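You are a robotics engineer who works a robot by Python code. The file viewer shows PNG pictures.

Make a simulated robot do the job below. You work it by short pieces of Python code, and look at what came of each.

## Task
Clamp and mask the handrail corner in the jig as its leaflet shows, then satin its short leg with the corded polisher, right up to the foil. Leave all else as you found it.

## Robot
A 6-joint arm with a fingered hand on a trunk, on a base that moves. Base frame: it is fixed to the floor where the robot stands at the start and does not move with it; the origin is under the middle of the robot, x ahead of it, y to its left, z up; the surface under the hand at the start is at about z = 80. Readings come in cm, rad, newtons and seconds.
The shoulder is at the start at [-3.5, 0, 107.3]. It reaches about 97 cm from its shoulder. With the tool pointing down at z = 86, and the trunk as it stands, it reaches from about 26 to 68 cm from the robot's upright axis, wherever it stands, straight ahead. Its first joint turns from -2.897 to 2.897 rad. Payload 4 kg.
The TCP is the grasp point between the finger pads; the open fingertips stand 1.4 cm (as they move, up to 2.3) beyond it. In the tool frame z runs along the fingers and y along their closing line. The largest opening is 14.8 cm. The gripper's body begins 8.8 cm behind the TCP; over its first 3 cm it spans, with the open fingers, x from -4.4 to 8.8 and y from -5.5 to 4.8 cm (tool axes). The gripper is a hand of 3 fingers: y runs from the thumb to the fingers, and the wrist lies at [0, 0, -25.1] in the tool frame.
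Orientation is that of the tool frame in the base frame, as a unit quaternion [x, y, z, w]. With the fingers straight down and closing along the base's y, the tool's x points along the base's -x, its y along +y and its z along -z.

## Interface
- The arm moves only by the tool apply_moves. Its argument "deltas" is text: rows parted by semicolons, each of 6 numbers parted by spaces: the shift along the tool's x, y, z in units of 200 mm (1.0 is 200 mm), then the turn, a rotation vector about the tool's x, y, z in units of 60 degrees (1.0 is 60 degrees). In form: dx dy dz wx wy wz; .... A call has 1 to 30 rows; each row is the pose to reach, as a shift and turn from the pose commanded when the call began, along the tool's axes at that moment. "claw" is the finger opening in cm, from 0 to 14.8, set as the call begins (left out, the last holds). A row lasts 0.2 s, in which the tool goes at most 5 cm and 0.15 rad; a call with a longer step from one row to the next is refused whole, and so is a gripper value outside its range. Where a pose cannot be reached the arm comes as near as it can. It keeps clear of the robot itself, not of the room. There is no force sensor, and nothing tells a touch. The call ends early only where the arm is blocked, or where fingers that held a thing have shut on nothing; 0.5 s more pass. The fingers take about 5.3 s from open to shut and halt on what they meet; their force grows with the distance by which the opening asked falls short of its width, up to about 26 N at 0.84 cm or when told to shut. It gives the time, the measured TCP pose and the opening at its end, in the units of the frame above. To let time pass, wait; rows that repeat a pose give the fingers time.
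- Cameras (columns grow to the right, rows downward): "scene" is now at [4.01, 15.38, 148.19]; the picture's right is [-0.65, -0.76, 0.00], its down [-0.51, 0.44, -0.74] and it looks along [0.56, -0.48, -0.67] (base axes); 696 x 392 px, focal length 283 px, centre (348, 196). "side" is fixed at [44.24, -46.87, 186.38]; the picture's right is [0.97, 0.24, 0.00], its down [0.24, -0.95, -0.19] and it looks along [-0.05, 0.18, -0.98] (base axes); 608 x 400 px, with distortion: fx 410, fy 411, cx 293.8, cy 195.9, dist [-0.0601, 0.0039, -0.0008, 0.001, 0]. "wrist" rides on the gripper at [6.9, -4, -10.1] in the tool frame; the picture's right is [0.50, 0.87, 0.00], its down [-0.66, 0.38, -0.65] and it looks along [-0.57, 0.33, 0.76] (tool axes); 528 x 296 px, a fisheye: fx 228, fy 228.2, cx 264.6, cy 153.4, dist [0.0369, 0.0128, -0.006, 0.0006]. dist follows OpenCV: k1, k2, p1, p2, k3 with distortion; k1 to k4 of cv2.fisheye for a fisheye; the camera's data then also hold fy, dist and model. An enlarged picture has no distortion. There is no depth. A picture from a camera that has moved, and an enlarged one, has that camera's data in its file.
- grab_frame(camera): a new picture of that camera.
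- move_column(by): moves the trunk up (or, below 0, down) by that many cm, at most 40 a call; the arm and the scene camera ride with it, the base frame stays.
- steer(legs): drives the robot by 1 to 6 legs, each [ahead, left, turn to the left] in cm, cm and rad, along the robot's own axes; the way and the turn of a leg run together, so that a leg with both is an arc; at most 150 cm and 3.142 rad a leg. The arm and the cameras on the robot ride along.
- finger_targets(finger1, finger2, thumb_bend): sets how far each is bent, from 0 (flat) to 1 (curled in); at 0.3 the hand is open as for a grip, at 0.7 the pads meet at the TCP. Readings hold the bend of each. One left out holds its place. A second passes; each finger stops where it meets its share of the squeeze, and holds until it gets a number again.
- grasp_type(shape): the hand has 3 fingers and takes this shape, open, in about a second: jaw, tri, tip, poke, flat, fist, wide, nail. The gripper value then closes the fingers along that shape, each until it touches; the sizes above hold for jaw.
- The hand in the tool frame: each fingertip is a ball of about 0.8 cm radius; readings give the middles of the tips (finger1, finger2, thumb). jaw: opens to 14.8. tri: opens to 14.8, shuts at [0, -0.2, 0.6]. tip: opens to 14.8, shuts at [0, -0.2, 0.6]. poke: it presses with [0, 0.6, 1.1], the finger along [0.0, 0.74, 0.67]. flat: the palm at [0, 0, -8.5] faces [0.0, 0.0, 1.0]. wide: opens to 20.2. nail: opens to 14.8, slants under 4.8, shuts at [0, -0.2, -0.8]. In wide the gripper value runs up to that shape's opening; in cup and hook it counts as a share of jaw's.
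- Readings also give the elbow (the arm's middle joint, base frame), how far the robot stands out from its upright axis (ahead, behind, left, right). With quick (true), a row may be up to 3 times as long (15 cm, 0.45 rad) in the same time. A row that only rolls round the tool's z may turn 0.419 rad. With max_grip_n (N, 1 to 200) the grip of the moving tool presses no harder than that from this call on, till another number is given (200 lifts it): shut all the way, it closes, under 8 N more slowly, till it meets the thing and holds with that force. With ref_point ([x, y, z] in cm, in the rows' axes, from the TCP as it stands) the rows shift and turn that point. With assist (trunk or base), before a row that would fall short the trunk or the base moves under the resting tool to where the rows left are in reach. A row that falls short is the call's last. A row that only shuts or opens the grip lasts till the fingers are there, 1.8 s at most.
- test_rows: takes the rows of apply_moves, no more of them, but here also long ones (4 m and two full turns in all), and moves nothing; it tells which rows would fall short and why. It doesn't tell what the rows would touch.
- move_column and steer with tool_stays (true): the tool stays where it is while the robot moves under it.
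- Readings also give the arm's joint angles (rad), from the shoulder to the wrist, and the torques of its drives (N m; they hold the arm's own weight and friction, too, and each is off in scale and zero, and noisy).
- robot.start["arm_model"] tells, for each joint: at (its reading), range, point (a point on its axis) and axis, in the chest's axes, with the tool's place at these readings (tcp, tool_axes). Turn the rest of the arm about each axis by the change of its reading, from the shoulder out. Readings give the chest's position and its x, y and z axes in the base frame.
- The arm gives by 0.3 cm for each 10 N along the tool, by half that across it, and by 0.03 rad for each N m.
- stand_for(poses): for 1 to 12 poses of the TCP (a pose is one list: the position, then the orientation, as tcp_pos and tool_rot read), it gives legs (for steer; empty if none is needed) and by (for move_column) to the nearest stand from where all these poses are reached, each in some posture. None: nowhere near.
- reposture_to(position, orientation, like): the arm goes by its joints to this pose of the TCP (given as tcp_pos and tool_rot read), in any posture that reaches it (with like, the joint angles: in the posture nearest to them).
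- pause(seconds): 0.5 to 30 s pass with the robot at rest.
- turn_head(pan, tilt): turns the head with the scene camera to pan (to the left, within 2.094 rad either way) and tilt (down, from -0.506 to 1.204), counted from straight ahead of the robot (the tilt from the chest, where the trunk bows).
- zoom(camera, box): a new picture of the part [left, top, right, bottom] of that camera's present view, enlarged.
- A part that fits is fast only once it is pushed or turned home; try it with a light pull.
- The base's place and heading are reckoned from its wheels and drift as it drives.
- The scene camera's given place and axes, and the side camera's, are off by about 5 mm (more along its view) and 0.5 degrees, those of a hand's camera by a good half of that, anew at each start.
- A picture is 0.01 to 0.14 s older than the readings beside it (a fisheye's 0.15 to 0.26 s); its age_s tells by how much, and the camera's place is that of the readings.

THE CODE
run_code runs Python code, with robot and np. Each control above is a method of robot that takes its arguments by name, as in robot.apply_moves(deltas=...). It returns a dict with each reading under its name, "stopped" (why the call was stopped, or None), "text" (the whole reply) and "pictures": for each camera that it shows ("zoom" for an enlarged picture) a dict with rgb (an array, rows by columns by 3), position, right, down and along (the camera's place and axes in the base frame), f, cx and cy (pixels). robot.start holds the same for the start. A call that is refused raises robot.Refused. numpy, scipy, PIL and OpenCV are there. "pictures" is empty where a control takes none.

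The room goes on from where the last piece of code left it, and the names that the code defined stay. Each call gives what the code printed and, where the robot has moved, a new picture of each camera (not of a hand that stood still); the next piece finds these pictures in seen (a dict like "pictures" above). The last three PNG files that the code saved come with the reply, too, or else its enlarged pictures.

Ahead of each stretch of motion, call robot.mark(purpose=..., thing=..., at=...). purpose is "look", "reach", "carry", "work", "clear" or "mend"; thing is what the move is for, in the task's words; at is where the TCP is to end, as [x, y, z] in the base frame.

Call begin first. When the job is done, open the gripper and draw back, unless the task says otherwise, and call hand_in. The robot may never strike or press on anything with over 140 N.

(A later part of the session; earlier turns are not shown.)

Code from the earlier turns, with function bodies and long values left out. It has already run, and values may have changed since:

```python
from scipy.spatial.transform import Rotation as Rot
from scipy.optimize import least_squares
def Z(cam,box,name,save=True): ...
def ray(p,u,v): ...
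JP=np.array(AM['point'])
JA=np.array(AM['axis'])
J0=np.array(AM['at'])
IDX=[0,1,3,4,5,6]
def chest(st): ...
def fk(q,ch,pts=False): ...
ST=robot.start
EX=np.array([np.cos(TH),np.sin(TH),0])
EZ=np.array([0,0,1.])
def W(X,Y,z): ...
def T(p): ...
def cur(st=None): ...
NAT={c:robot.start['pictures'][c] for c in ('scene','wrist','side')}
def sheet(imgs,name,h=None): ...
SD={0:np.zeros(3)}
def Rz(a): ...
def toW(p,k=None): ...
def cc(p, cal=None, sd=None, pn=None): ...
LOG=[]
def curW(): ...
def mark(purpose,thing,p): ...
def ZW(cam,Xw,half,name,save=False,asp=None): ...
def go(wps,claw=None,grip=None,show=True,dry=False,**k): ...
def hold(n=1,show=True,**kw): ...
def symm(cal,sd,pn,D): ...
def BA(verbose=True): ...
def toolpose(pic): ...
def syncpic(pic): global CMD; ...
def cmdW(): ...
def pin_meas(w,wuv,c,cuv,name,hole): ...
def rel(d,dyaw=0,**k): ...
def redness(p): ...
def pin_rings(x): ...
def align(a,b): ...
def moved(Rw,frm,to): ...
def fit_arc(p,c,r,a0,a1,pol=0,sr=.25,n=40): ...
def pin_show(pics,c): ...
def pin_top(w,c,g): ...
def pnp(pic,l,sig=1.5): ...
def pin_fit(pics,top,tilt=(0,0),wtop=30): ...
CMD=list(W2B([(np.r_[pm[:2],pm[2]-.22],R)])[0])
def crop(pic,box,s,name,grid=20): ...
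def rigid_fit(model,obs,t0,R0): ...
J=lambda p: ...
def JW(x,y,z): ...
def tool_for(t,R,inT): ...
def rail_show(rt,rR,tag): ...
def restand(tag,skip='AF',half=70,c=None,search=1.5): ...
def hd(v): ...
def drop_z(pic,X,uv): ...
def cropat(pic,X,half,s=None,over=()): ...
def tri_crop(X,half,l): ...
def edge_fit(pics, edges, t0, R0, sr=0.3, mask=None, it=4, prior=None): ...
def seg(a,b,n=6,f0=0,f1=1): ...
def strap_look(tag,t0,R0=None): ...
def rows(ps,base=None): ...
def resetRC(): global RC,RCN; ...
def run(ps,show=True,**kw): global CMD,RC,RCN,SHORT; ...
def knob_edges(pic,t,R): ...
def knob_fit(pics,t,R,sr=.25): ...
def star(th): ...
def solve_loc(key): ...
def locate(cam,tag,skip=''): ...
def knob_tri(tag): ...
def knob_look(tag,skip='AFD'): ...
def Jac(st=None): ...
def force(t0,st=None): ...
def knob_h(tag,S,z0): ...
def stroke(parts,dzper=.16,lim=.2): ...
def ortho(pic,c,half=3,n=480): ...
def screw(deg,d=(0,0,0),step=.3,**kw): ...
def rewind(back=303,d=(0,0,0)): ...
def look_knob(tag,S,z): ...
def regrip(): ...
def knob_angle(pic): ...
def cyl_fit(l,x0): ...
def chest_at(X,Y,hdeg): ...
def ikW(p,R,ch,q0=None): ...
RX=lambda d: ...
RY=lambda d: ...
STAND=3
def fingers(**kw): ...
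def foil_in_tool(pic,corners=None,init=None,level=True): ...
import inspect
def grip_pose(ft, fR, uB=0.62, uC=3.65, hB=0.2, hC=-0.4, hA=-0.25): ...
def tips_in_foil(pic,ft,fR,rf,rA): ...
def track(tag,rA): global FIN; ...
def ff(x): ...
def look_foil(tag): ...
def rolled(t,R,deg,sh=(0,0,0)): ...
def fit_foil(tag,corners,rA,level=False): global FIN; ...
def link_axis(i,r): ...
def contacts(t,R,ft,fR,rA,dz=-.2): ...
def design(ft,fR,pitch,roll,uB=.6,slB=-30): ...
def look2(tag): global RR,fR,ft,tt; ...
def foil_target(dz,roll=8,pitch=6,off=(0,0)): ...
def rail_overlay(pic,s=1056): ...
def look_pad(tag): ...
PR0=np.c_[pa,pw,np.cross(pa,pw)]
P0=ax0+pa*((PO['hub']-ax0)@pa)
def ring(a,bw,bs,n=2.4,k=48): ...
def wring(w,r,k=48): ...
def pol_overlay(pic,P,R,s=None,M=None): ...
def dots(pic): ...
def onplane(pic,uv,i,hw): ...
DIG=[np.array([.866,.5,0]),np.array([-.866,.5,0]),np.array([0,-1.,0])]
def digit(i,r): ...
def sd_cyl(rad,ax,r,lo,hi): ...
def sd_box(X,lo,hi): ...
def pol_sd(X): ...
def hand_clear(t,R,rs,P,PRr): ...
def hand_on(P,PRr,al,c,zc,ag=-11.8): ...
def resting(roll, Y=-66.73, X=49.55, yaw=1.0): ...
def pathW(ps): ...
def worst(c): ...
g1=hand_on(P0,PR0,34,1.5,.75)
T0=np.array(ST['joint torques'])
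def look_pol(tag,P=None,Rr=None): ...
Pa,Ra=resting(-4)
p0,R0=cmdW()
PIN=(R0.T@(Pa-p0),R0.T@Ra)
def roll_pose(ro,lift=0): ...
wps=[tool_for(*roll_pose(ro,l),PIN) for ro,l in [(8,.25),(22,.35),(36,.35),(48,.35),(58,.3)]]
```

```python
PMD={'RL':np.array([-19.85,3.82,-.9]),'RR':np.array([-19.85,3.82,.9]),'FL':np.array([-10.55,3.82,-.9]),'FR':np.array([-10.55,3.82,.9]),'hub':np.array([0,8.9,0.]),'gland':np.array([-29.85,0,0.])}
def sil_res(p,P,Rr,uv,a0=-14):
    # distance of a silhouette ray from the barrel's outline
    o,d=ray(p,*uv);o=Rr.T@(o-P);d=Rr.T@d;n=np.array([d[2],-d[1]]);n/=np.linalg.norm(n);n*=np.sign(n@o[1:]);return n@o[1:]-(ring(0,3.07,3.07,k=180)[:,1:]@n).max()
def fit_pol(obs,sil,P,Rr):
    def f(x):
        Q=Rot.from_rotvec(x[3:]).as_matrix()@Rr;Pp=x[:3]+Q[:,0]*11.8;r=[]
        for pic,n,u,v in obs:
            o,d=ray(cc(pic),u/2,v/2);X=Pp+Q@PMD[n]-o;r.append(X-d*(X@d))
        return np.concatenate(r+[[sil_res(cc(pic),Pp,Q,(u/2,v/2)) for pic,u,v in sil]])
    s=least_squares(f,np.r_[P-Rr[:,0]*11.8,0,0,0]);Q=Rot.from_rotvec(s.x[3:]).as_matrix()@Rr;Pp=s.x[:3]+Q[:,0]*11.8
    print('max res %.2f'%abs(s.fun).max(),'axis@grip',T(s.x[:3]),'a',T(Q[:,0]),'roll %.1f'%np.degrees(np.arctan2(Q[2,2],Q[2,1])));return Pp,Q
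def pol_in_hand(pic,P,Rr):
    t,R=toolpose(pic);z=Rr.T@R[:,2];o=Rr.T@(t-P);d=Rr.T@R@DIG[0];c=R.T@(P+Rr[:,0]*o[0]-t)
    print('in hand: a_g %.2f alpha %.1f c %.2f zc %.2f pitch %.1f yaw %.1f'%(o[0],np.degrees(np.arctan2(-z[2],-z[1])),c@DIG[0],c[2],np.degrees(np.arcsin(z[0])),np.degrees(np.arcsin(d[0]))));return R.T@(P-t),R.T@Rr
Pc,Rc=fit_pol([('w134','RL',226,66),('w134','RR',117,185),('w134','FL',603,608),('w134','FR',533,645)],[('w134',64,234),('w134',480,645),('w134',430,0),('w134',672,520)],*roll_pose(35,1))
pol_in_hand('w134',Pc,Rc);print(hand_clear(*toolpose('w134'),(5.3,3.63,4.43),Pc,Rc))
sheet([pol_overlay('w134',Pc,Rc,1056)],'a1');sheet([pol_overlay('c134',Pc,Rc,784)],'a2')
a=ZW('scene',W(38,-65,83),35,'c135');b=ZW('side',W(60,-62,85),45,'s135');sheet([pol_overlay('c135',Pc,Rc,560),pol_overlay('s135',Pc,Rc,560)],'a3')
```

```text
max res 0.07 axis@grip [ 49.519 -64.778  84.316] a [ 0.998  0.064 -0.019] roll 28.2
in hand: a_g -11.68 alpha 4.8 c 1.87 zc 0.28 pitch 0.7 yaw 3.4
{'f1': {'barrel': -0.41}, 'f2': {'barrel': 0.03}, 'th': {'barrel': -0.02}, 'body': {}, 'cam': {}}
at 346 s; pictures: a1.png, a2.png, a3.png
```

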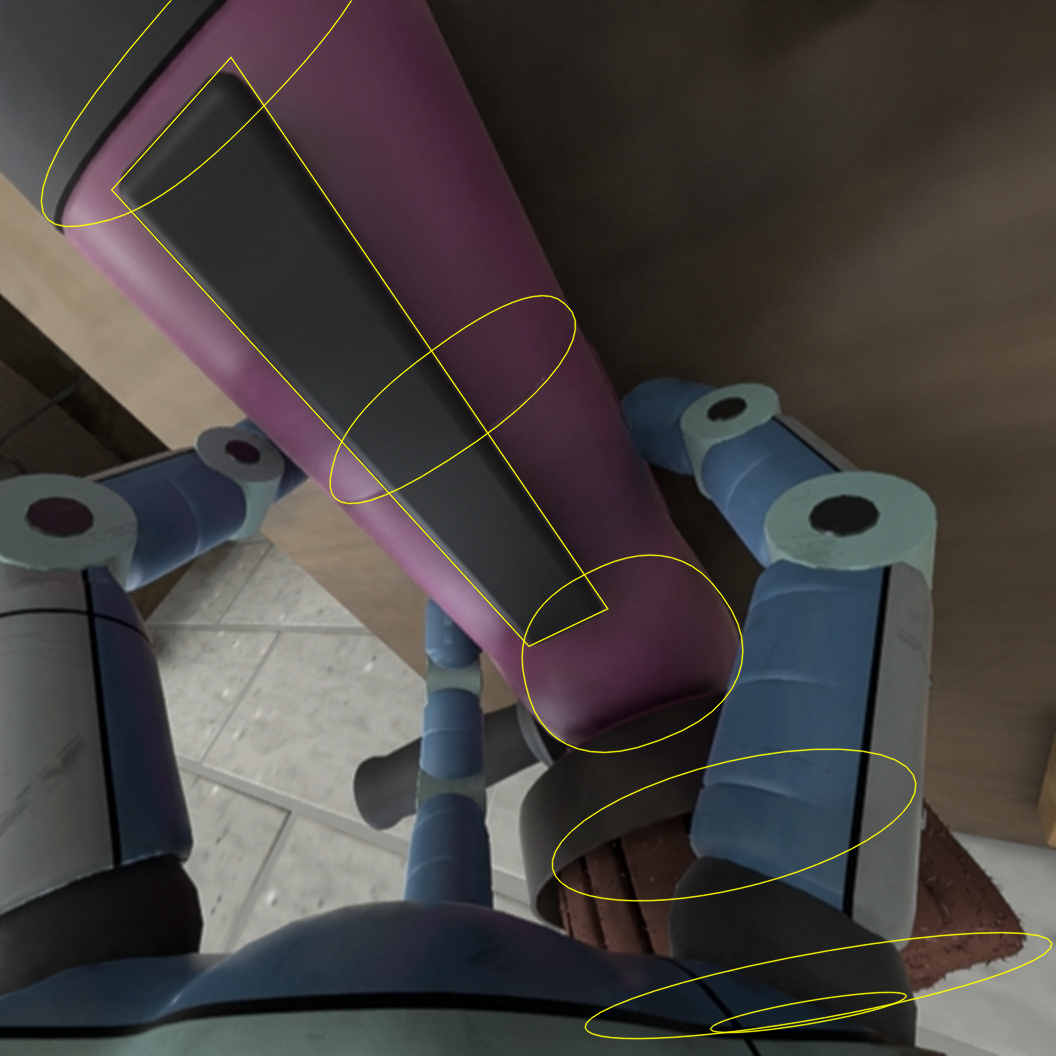

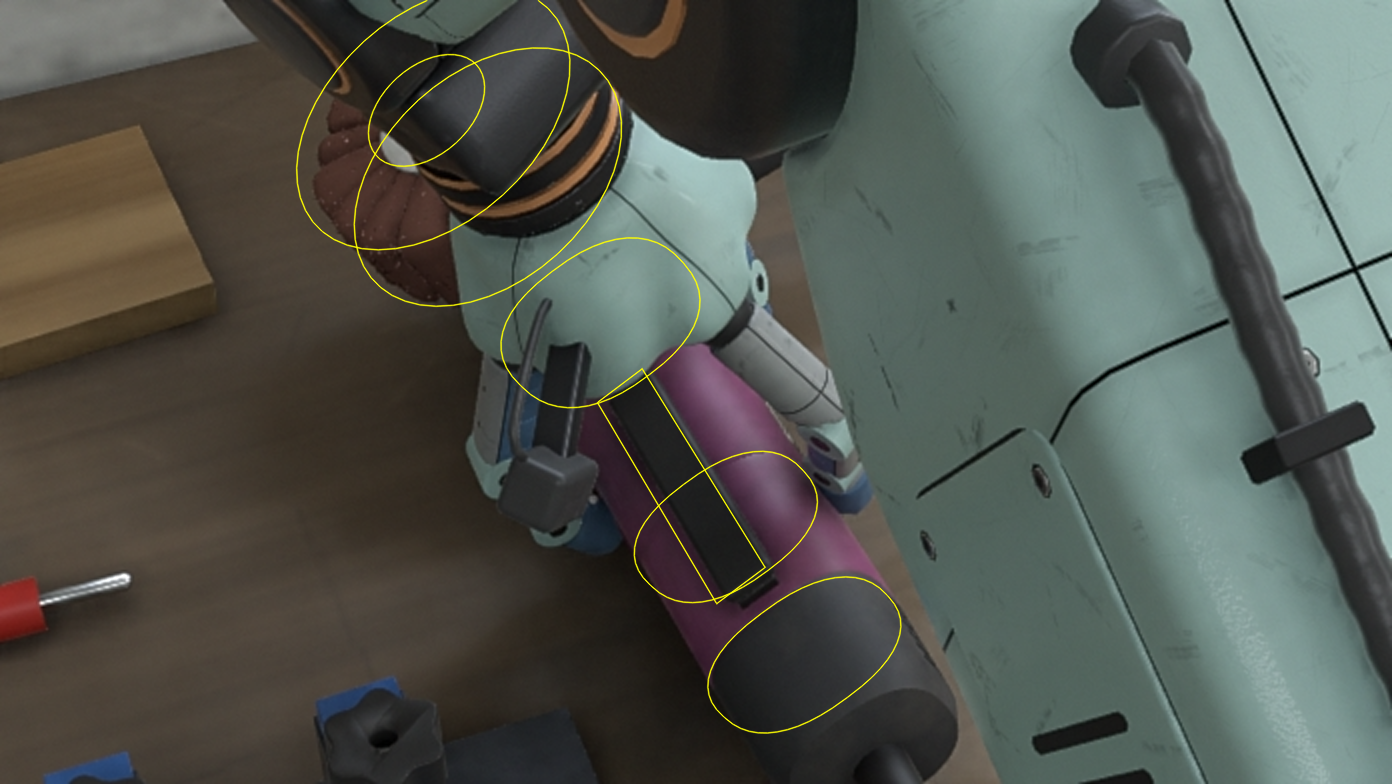

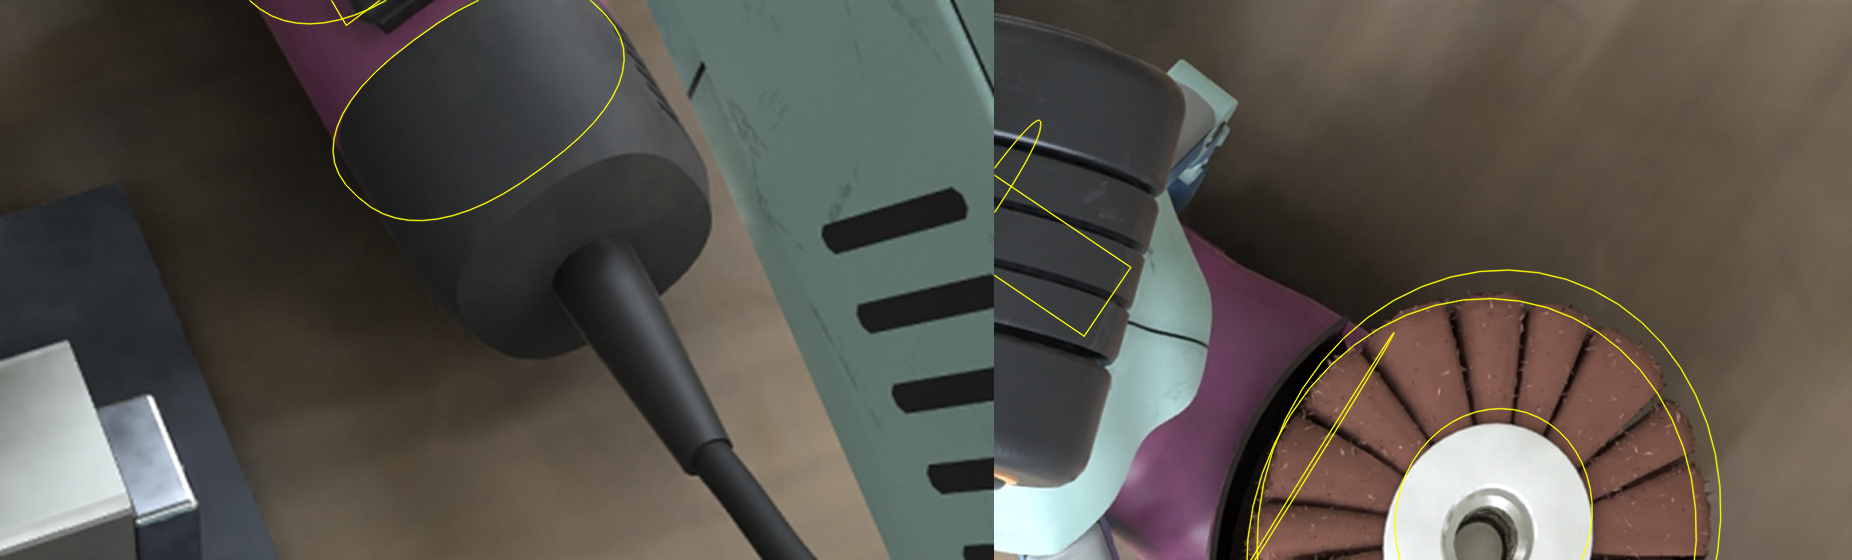

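```python
mark('mend','polisher',tool_for(*roll_pose(73.5),PIN)[0])
fingers(finger1=.52)
look_pol('136',Pc,Rc)
# free-arm torque model from the log
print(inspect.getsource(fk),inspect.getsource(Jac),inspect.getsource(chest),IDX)
```

```text
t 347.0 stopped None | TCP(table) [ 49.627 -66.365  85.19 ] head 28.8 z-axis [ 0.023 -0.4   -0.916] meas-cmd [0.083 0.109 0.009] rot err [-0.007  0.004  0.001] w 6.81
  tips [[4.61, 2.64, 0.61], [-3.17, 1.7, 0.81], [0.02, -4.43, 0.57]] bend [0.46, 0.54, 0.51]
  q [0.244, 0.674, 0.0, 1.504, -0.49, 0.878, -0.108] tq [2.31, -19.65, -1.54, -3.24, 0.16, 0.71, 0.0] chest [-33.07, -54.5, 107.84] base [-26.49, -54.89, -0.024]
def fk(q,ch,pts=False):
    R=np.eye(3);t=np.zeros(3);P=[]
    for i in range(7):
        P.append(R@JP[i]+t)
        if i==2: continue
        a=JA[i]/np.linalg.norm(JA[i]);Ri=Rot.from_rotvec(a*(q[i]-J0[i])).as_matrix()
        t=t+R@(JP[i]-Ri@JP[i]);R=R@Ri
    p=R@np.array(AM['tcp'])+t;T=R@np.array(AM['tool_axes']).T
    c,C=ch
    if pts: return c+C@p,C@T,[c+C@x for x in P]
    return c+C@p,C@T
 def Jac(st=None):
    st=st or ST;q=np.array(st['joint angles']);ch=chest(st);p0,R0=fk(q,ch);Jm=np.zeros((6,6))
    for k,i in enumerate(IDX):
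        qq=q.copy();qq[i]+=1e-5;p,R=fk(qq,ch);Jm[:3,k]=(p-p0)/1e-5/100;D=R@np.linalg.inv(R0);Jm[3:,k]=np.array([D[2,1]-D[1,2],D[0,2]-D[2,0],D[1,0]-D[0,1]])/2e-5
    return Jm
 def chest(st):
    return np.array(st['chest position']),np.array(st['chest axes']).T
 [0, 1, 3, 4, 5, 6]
at 347 s; pictures: scene, wrist, side, a1.png, a2.png
```

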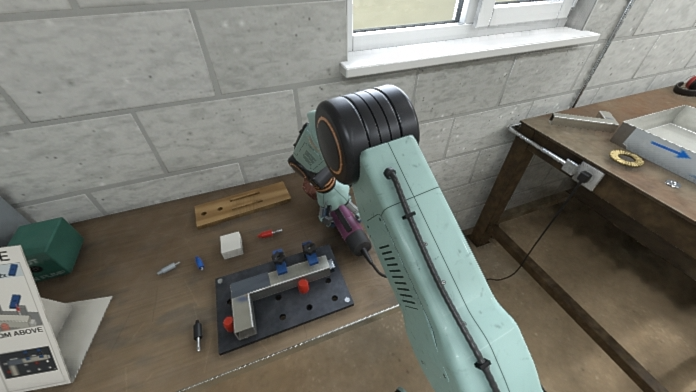

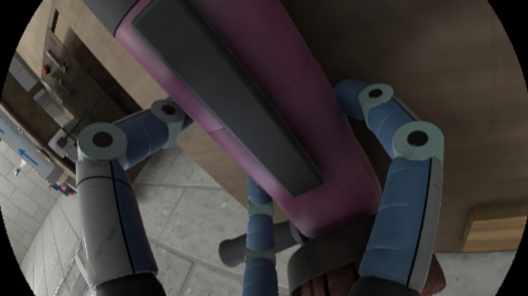

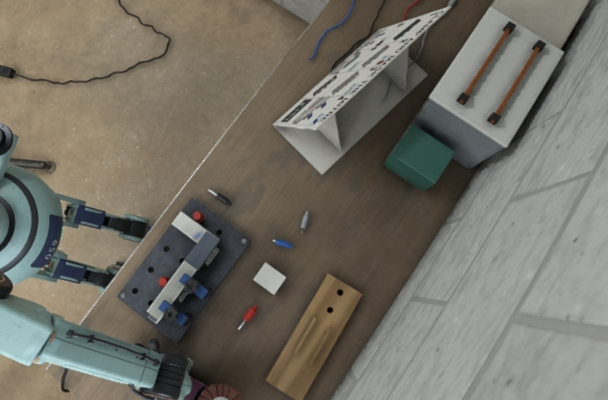

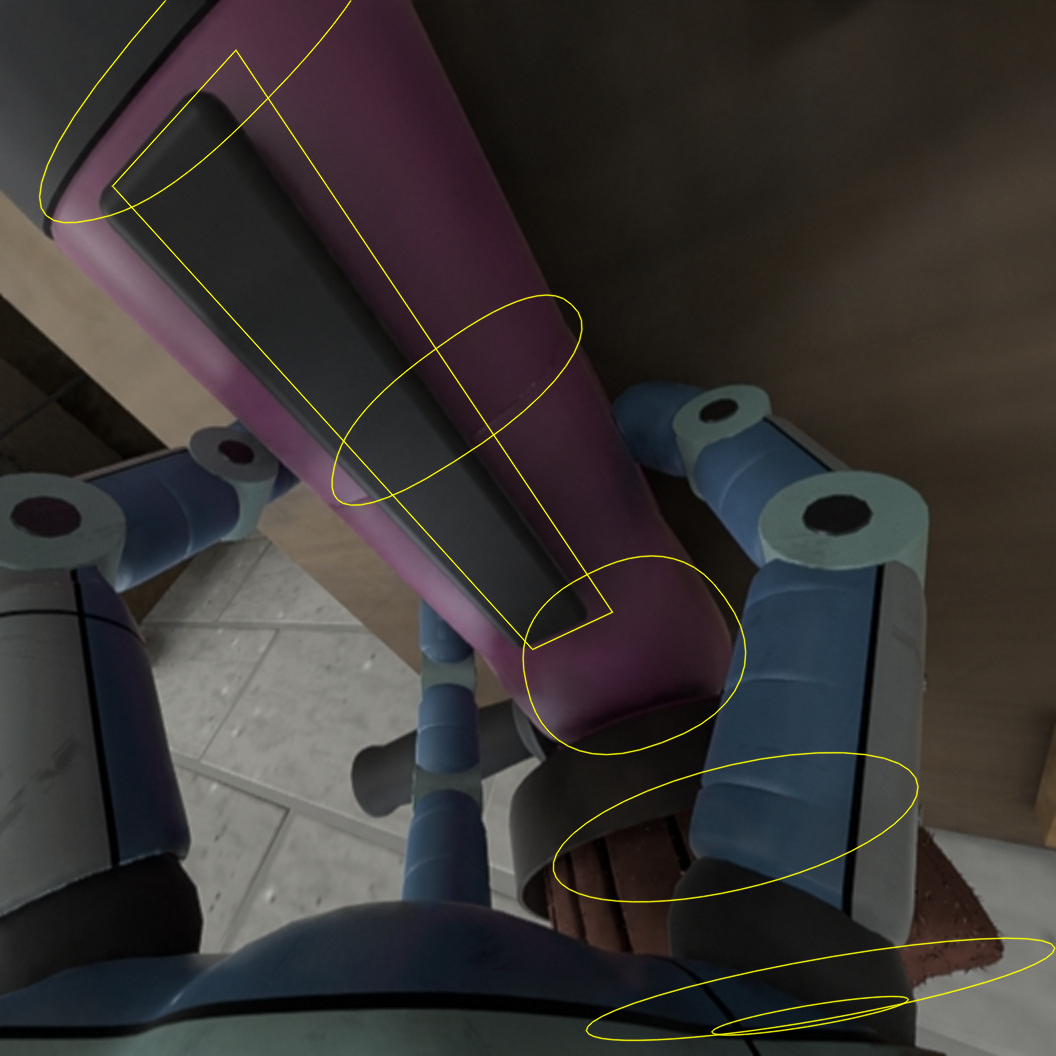

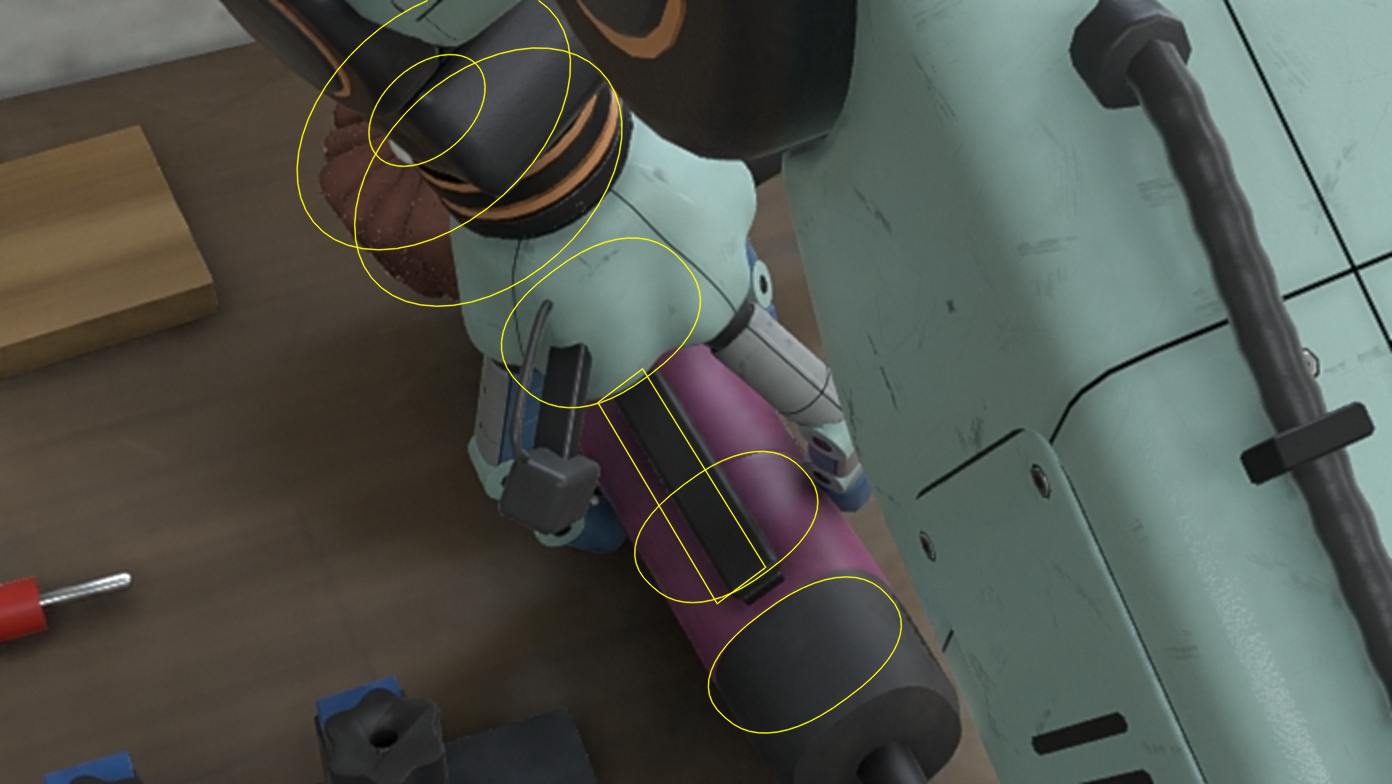

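```python
def links(st):
    q=np.array(st['joint angles']);c,C=chest(st);R=np.eye(3);t=np.zeros(3);P=[];A=[];Rs=[]
    for i in range(7):
        if i==2: continue
        a=JA[i]/np.linalg.norm(JA[i]);P.append(c+C@(R@JP[i]+t));A.append(C@R@a);Ri=Rot.from_rotvec(a*(q[i]-J0[i])).as_matrix();t=t+R@(JP[i]-Ri@JP[i]);R=R@Ri;Rs.append(C@R)
    return np.array(P)/100,np.array(A),Rs
def gfeat(st):
    P,A,Rs=links(st);F=np.zeros((6,20));g=np.array([0,0,9.81])
    for i in range(1,6):
        for j in range(i+1):
            F[j,4*(i-1)]=A[j]@np.cross(P[i]-P[j],g)
            for k in range(3): F[j,4*(i-1)+1+k]=A[j]@np.cross(Rs[i][:,k],g)*.1
    return F
DL=[l for l in LOG if 'joint torques' in l and l['time_s']<340 and not 59<l['time_s']<74 and not 322<l['time_s']<324 and not 331<l['time_s']<333.5]
GF=np.array([gfeat(l) for l in DL]);GT=np.array([np.array(l['joint torques'])[IDX] for l in DL]);SG=np.array([.6,.7,.5,.15,.2,.05])
def gres(x): return np.r_[(((GF@x[:20])*(1+x[20:26])+x[26:]-GT)/SG).ravel(),x[:20]/3,x[20:26]/.02]
sG=least_squares(gres,np.zeros(32),loss='soft_l1');GX=sG.x;print(len(DL),np.median(abs(sG.fun[:GT.size].reshape(-1,6)),0)*SG*1.48,GX[20:])
def wrench(st=None,at=None):
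    # force (N) and moment (N cm, about the TCP or 'at') that the world puts on the hand, table axes
    st=st or ST;d=np.array(st['joint torques'])[IDX]-((gfeat(st)@GX[:20])*(1+GX[20:26])+GX[26:]);w=np.linalg.solve(-Jac(st).T,d);Q=Rz(SD[STAND][2]);F=Q@w[:3];M=Q@w[3:]*100
    if at is not None: M=M+np.cross(toW(np.array(st['tcp_pos']))-at,F)
    return T(F).round(1),T(M).round(0)
for l in LOG[-14:]: print(l['time_s'],*wrench(l))
```

```text
167 [0.422 0.691 0.447 0.108 0.146 0.043] [ 0.001  0.005 -0.003  0.    -0.001  0.     1.245 -0.804  2.675  0.194  1.008 -0.02 ]
322.8 [-4.2 -0.5 12. ] [  8. -45.  -3.]
323.6 [ 3.  -0.6  7.8] [ 2. 76.  2.]
325.8 [-1.3  0.8  0.2] [-31. -51.  -8.]
329.7 [ 2.  -1.  -0.4] [33. 52. -5.]
331.1 [-2.2 -0.   4.7] [  2. -34.  -1.]
332.0 [ 3.  -1.   5.7] [ 3. 49. -4.]
332.9 [-0.2  1.9 14.7] [-7. 69. -3.]
334.0 [-1.  -0.3  0.4] [ 16. -31.   2.]
338.4 [-2.4  0.1  0.2] [  1. -39. -27.]
339.8 [ 1.4 -2.7  2. ] [32. 29. 26.]
341.3 [ 0.1 -3.9 -3.1] [29. 74. 72.]
342.3 [-1.1 -7.4 -2.2] [-61.  -4. -26.]
346.1 [ 2.7 -2.4  4. ] [ 83.  47. -25.]
347.0 [ 2.  -0.2  3.2] [49.  6.  2.]
at 347 s; pictures: none, as the robot has not moved
```

```python
fingers(finger2=.585,thumb_bend=.535);print(wrench())
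rel((0,0,1.3),v=.35,vend=.25);print(wrench())
look_pol('137',Pc+EZ*1.0,Rc)
```

```text
t 348.0 stopped None | TCP(table) [ 49.559 -66.466  85.21 ] head 29.0 z-axis [ 0.017 -0.402 -0.916] meas-cmd [0.015 0.007 0.029] rot err [-0.001  0.005 -0.005] w 6.63
  tips [[4.59, 2.88, 0.58], [-3.03, 1.61, 0.6], [-0.06, -3.88, 0.77]] bend [0.45, 0.56, 0.54]
  q [0.243, 0.675, 0.0, 1.501, -0.489, 0.888, -0.113] tq [0.24, -19.33, -1.35, -5.45, 0.39, -0.91, 0.13] chest [-33.13, -54.53, 107.8] base [-26.49, -54.89, -0.024]
(array([-5.1, -3.5,  6.2]), array([ 71., -24.,  29.]))
rows 4 max err 0.00 qmin [ 0.242  0.654  0.     1.501 -0.493  0.891 -0.116] qmax [ 0.242  0.672  0.     1.502 -0.486  0.908 -0.104] qend [ 0.242  0.654  0.     1.501 -0.486  0.908 -0.116]
t 349.1 stopped None | TCP(table) [ 49.674 -66.572  86.02 ] head 28.8 z-axis [ 0.017 -0.406 -0.914] meas-cmd [ 0.131 -0.098 -0.461] rot err [ 0.002  0.001 -0.002] w 6.7
  tips [[4.62, 2.56, 0.66], [-2.82, 1.3, 0.37], [-0.07, -4.19, 0.5]] bend [0.46, 0.58, 0.5]
  q [0.244, 0.66, 0.0, 1.501, -0.49, 0.901, -0.113] tq [1.16, -25.1, -1.32, -6.28, -0.07, 0.44, 0.06] chest [-33.05, -54.54, 107.67] base [-26.49, -54.89, -0.024]
(array([ 1.6, -2.5, -5.6]), array([31., 29., -3.]))
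at 349 s; pictures: scene, wrist, side, a1.png, a2.png
```

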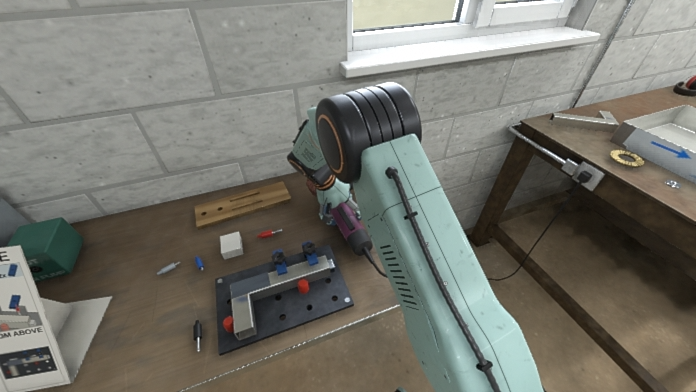

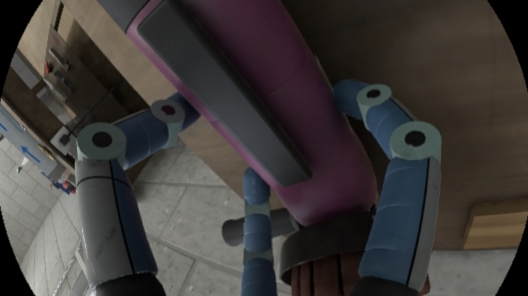

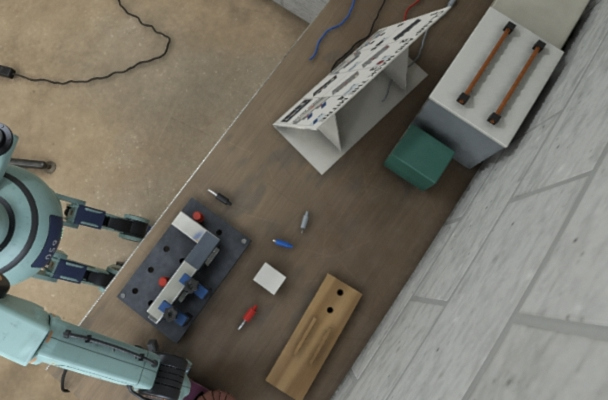

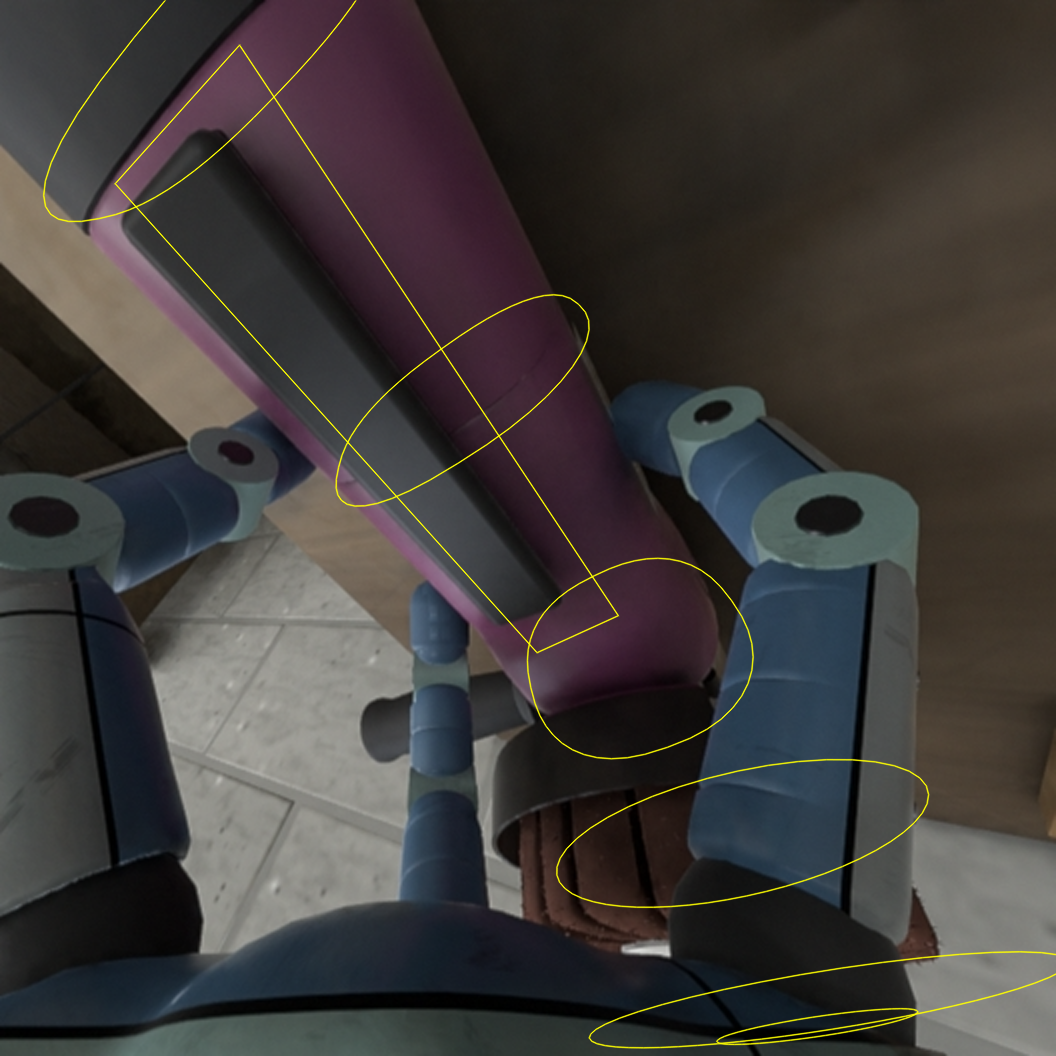

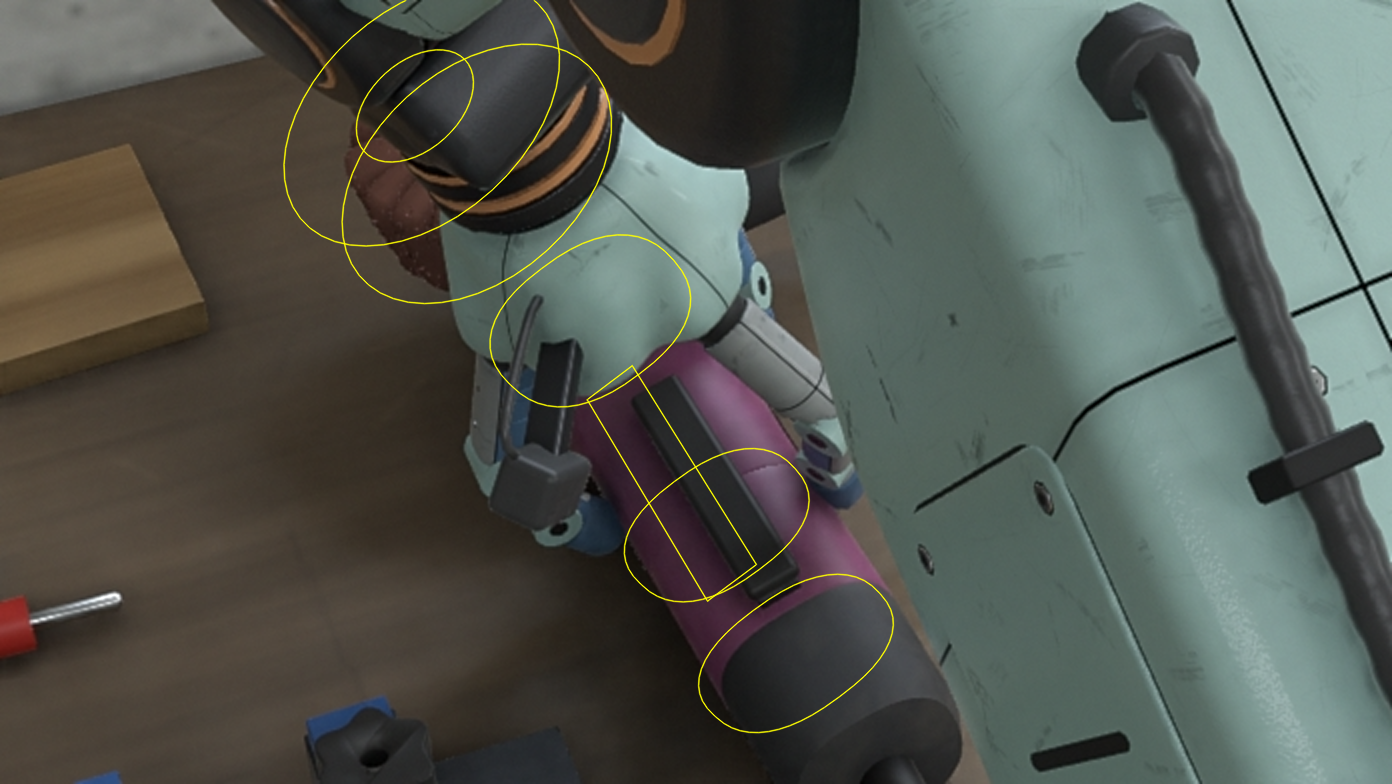

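```python
Pc,Rc=fit_pol([('w137','RL',205,125),('w137','RR',120,218),('w137','FL',560,601),('w137','FR',503,625)],[('w137',90,236),('w137',400,560),('w137',415,0),('w137',640,465)],Pc,Rc)
pol_in_hand('w137',Pc,Rc)
t,R=toolpose('w137');print([(Rc.T@(t+R@np.array(v)-Pc)).round(2) for v in ST['fingertips']])
sheet([pol_overlay('w137',Pc,Rc,700),pol_overlay('c137',Pc,Rc,700)],'a1')
for l in LOG:
    if 46<l['time_s']<75: print(l['time_s'],l['fingertips'],l['bend'],l['gripper_width'],l['shape'],wrench(l)[0][2],l['tcp_pos'])
for l in LOG[-8:]: print(l['time_s'],l['fingertips'],l['bend'],l['gripper_width'],l['shape'])
```

```text
max res 0.19 axis@grip [ 49.52  -65.455  84.61 ] a [ 0.998  0.065 -0.02 ] roll 19.7
in hand: a_g -11.69 alpha -4.3 c 1.73 zc 1.00 pitch 0.6 yaw 3.3
[array([-11.47,   0.07,  -3.56]), array([-9.26,  0.93,  3.61]), array([-15.4 ,   0.73,   3.63])]
46.9 [[3.77, 2.25, 0.64], [-3.83, 2.27, 0.58], [0.0, -4.47, 0.61]] [0.5, 0.51, 0.51] 7.21 jaw -1.3 [59.82, -31.71, 87.82]
48.4 [[3.77, 2.25, 0.64], [-3.83, 2.27, 0.58], [0.0, -4.47, 0.61]] [0.5, 0.51, 0.51] 7.21 jaw 0.1 [59.57, -31.09, 82.76]
50.3 [[2.65, 1.89, 0.69], [-3.17, 1.88, 0.56], [-0.07, -3.48, 0.67]] [0.57, 0.54, 0.55] 5.31 jaw 0.1 [59.62, -31.1, 82.77]
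52.2 [[2.03, 1.15, 0.6], [-2.71, 1.42, 0.61], [0.03, -2.89, 0.62]] [0.62, 0.58, 0.59] 3.9 jaw 0.1 [59.51, -31.13, 86.03]
54.2 [[3.74, 2.25, 0.61], [-3.76, 2.17, 0.52], [-0.02, -4.41, 0.63]] [0.51, 0.5, 0.5] 7.16 jaw -0.3 [59.51, -31.12, 86.02]
55.4 [[3.84, 2.17, 0.61], [-3.76, 2.17, 0.52], [-0.02, -4.41, 0.63]] [0.51, 0.5, 0.5] 7.17 jaw -0.9 [59.53, -31.21, 82.65]
59.3 [[1.27, 1.03, 0.11], [-0.24, 1.06, 0.16], [0.0, -3.91, 0.63]] [0.68, 0.71, 0.53] 4.36 jaw -6.0 [59.57, -31.23, 82.64]
61.7 [[1.32, 0.89, 0.05], [-0.22, 0.91, 0.22], [0.0, -4.07, 0.61]] [0.68, 0.72, 0.52] 4.4 jaw -6.1 [59.53, -31.13, 85.91]
68.3 [[1.32, 0.89, 0.05], [-0.22, 0.91, 0.22], [0.04, -4.0, 0.52]] [0.68, 0.72, 0.52] 4.4 jaw -6.0 [17.63, -50.21, 93.25]
69.6 [[1.32, 0.89, 0.05], [-0.22, 0.91, 0.22], [0.04, -4.0, 0.52]] [0.68, 0.72, 0.52] 4.4 jaw -6.4 [16.93, -50.49, 88.2]
70.8 [[1.32, 0.89, 0.05], [-0.22, 0.91, 0.22], [0.04, -4.0, 0.52]] [0.68, 0.72, 0.52] 4.39 jaw -4.9 [17.19, -50.49, 86.03]
71.6 [[1.32, 0.89, 0.05], [-0.22, 0.91, 0.22], [0.04, -4.0, 0.52]] [0.68, 0.72, 0.52] 4.39 jaw -5.3 [17.16, -50.4, 85.21]
72.3 [[1.25, 0.77, 0.1], [-0.22, 0.91, 0.22], [-0.03, -4.02, 0.47]] [0.68, 0.72, 0.52] 4.42 jaw 3.4 [17.09, -50.52, 83.82]
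73.8 [[3.82, 2.12, 0.57], [-3.45, 2.25, 0.54], [-0.01, -4.52, 0.57]] [0.51, 0.52, 0.5] 7.16 jaw 0.8 [17.18, -50.62, 83.87]
338.4 [[5.3, 3.05, 0.65], [-5.33, 3.15, 0.61], [0.06, -6.2, 0.56]] [0.41, 0.41, 0.42] 10.57 jaw
339.8 [[5.3, 3.05, 0.65], [-5.33, 3.15, 0.61], [0.06, -6.2, 0.56]] [0.41, 0.41, 0.42] 10.5 jaw
341.3 [[4.61, 2.8, 0.6], [-3.34, 1.06, 0.25], [-0.12, -4.51, 0.59]] [0.45, 0.57, 0.5] 7.49 jaw
342.3 [[4.95, 2.88, 0.57], [-3.08, 1.23, 0.74], [0.02, -4.01, 0.58]] [0.43, 0.57, 0.52] 6.91 fingers
346.1 [[4.62, 2.61, 0.6], [-3.11, 1.87, 0.71], [0.02, -4.43, 0.57]] [0.45, 0.55, 0.51] 6.96 fingers
347.0 [[4.61, 2.64, 0.61], [-3.17, 1.7, 0.81], [0.02, -4.43, 0.57]] [0.46, 0.54, 0.51] 6.81 fingers
348.0 [[4.59, 2.88, 0.58], [-3.03, 1.61, 0.6], [-0.06, -3.88, 0.77]] [0.45, 0.56, 0.54] 6.63 fingers
349.1 [[4.62, 2.56, 0.66], [-2.82, 1.3, 0.37], [-0.07, -4.19, 0.5]] [0.46, 0.58, 0.5] 6.7 fingers
at 349 s; pictures: a1.png
```

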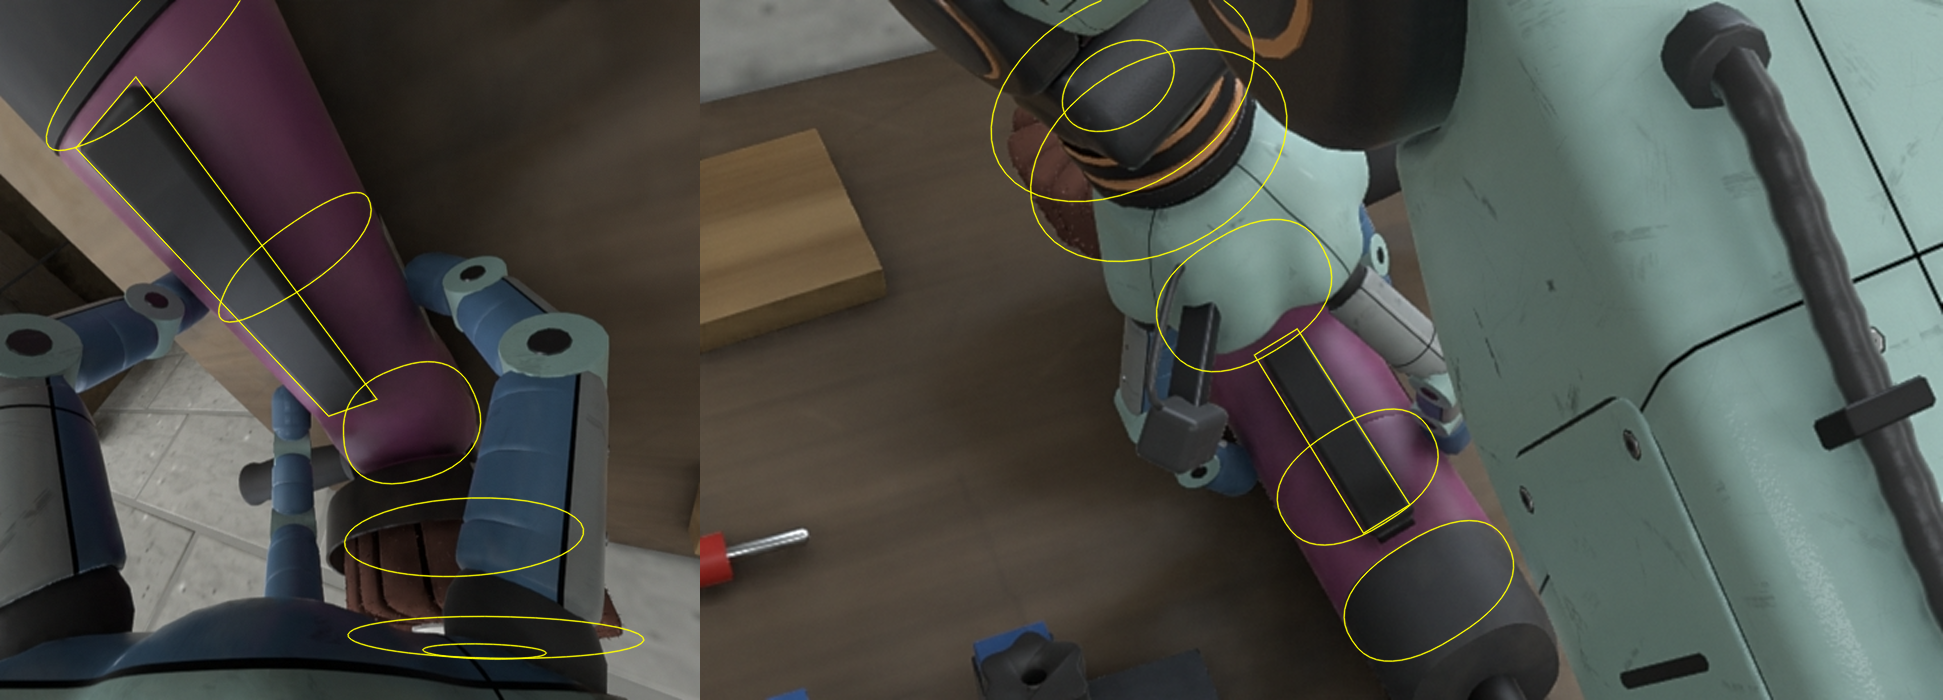

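```python
NAT.clear();locate('scene','c138h',skip='AF')
a=ZW('scene',W(36,-66,84.5),35,'c138');b=ZW('side',W(36,-66,84.5),35,'s138');c=ZW('side',W(60,-62,88),35,'s139')
sheet([pol_overlay('c138',Pc,Rc,784)],'a1');sheet([pol_overlay('s138',Pc,Rc,2*b['rgb'].shape[0])],'a2');sheet([pol_overlay('s139',Pc,Rc,2*c['rgb'].shape[0])],'a3')
```

```text
scene used BCDEGH of BCDEGH [ 0.033 -0.019 -0.054  0.    -0.    -0.   ] [-1.  -0.4  0.8  0.6 -0.2 -0.3  0.4 -0.2  0.5 -0.1 -0.4  0.1]
at 349 s; pictures: a1.png, a2.png, a3.png
```

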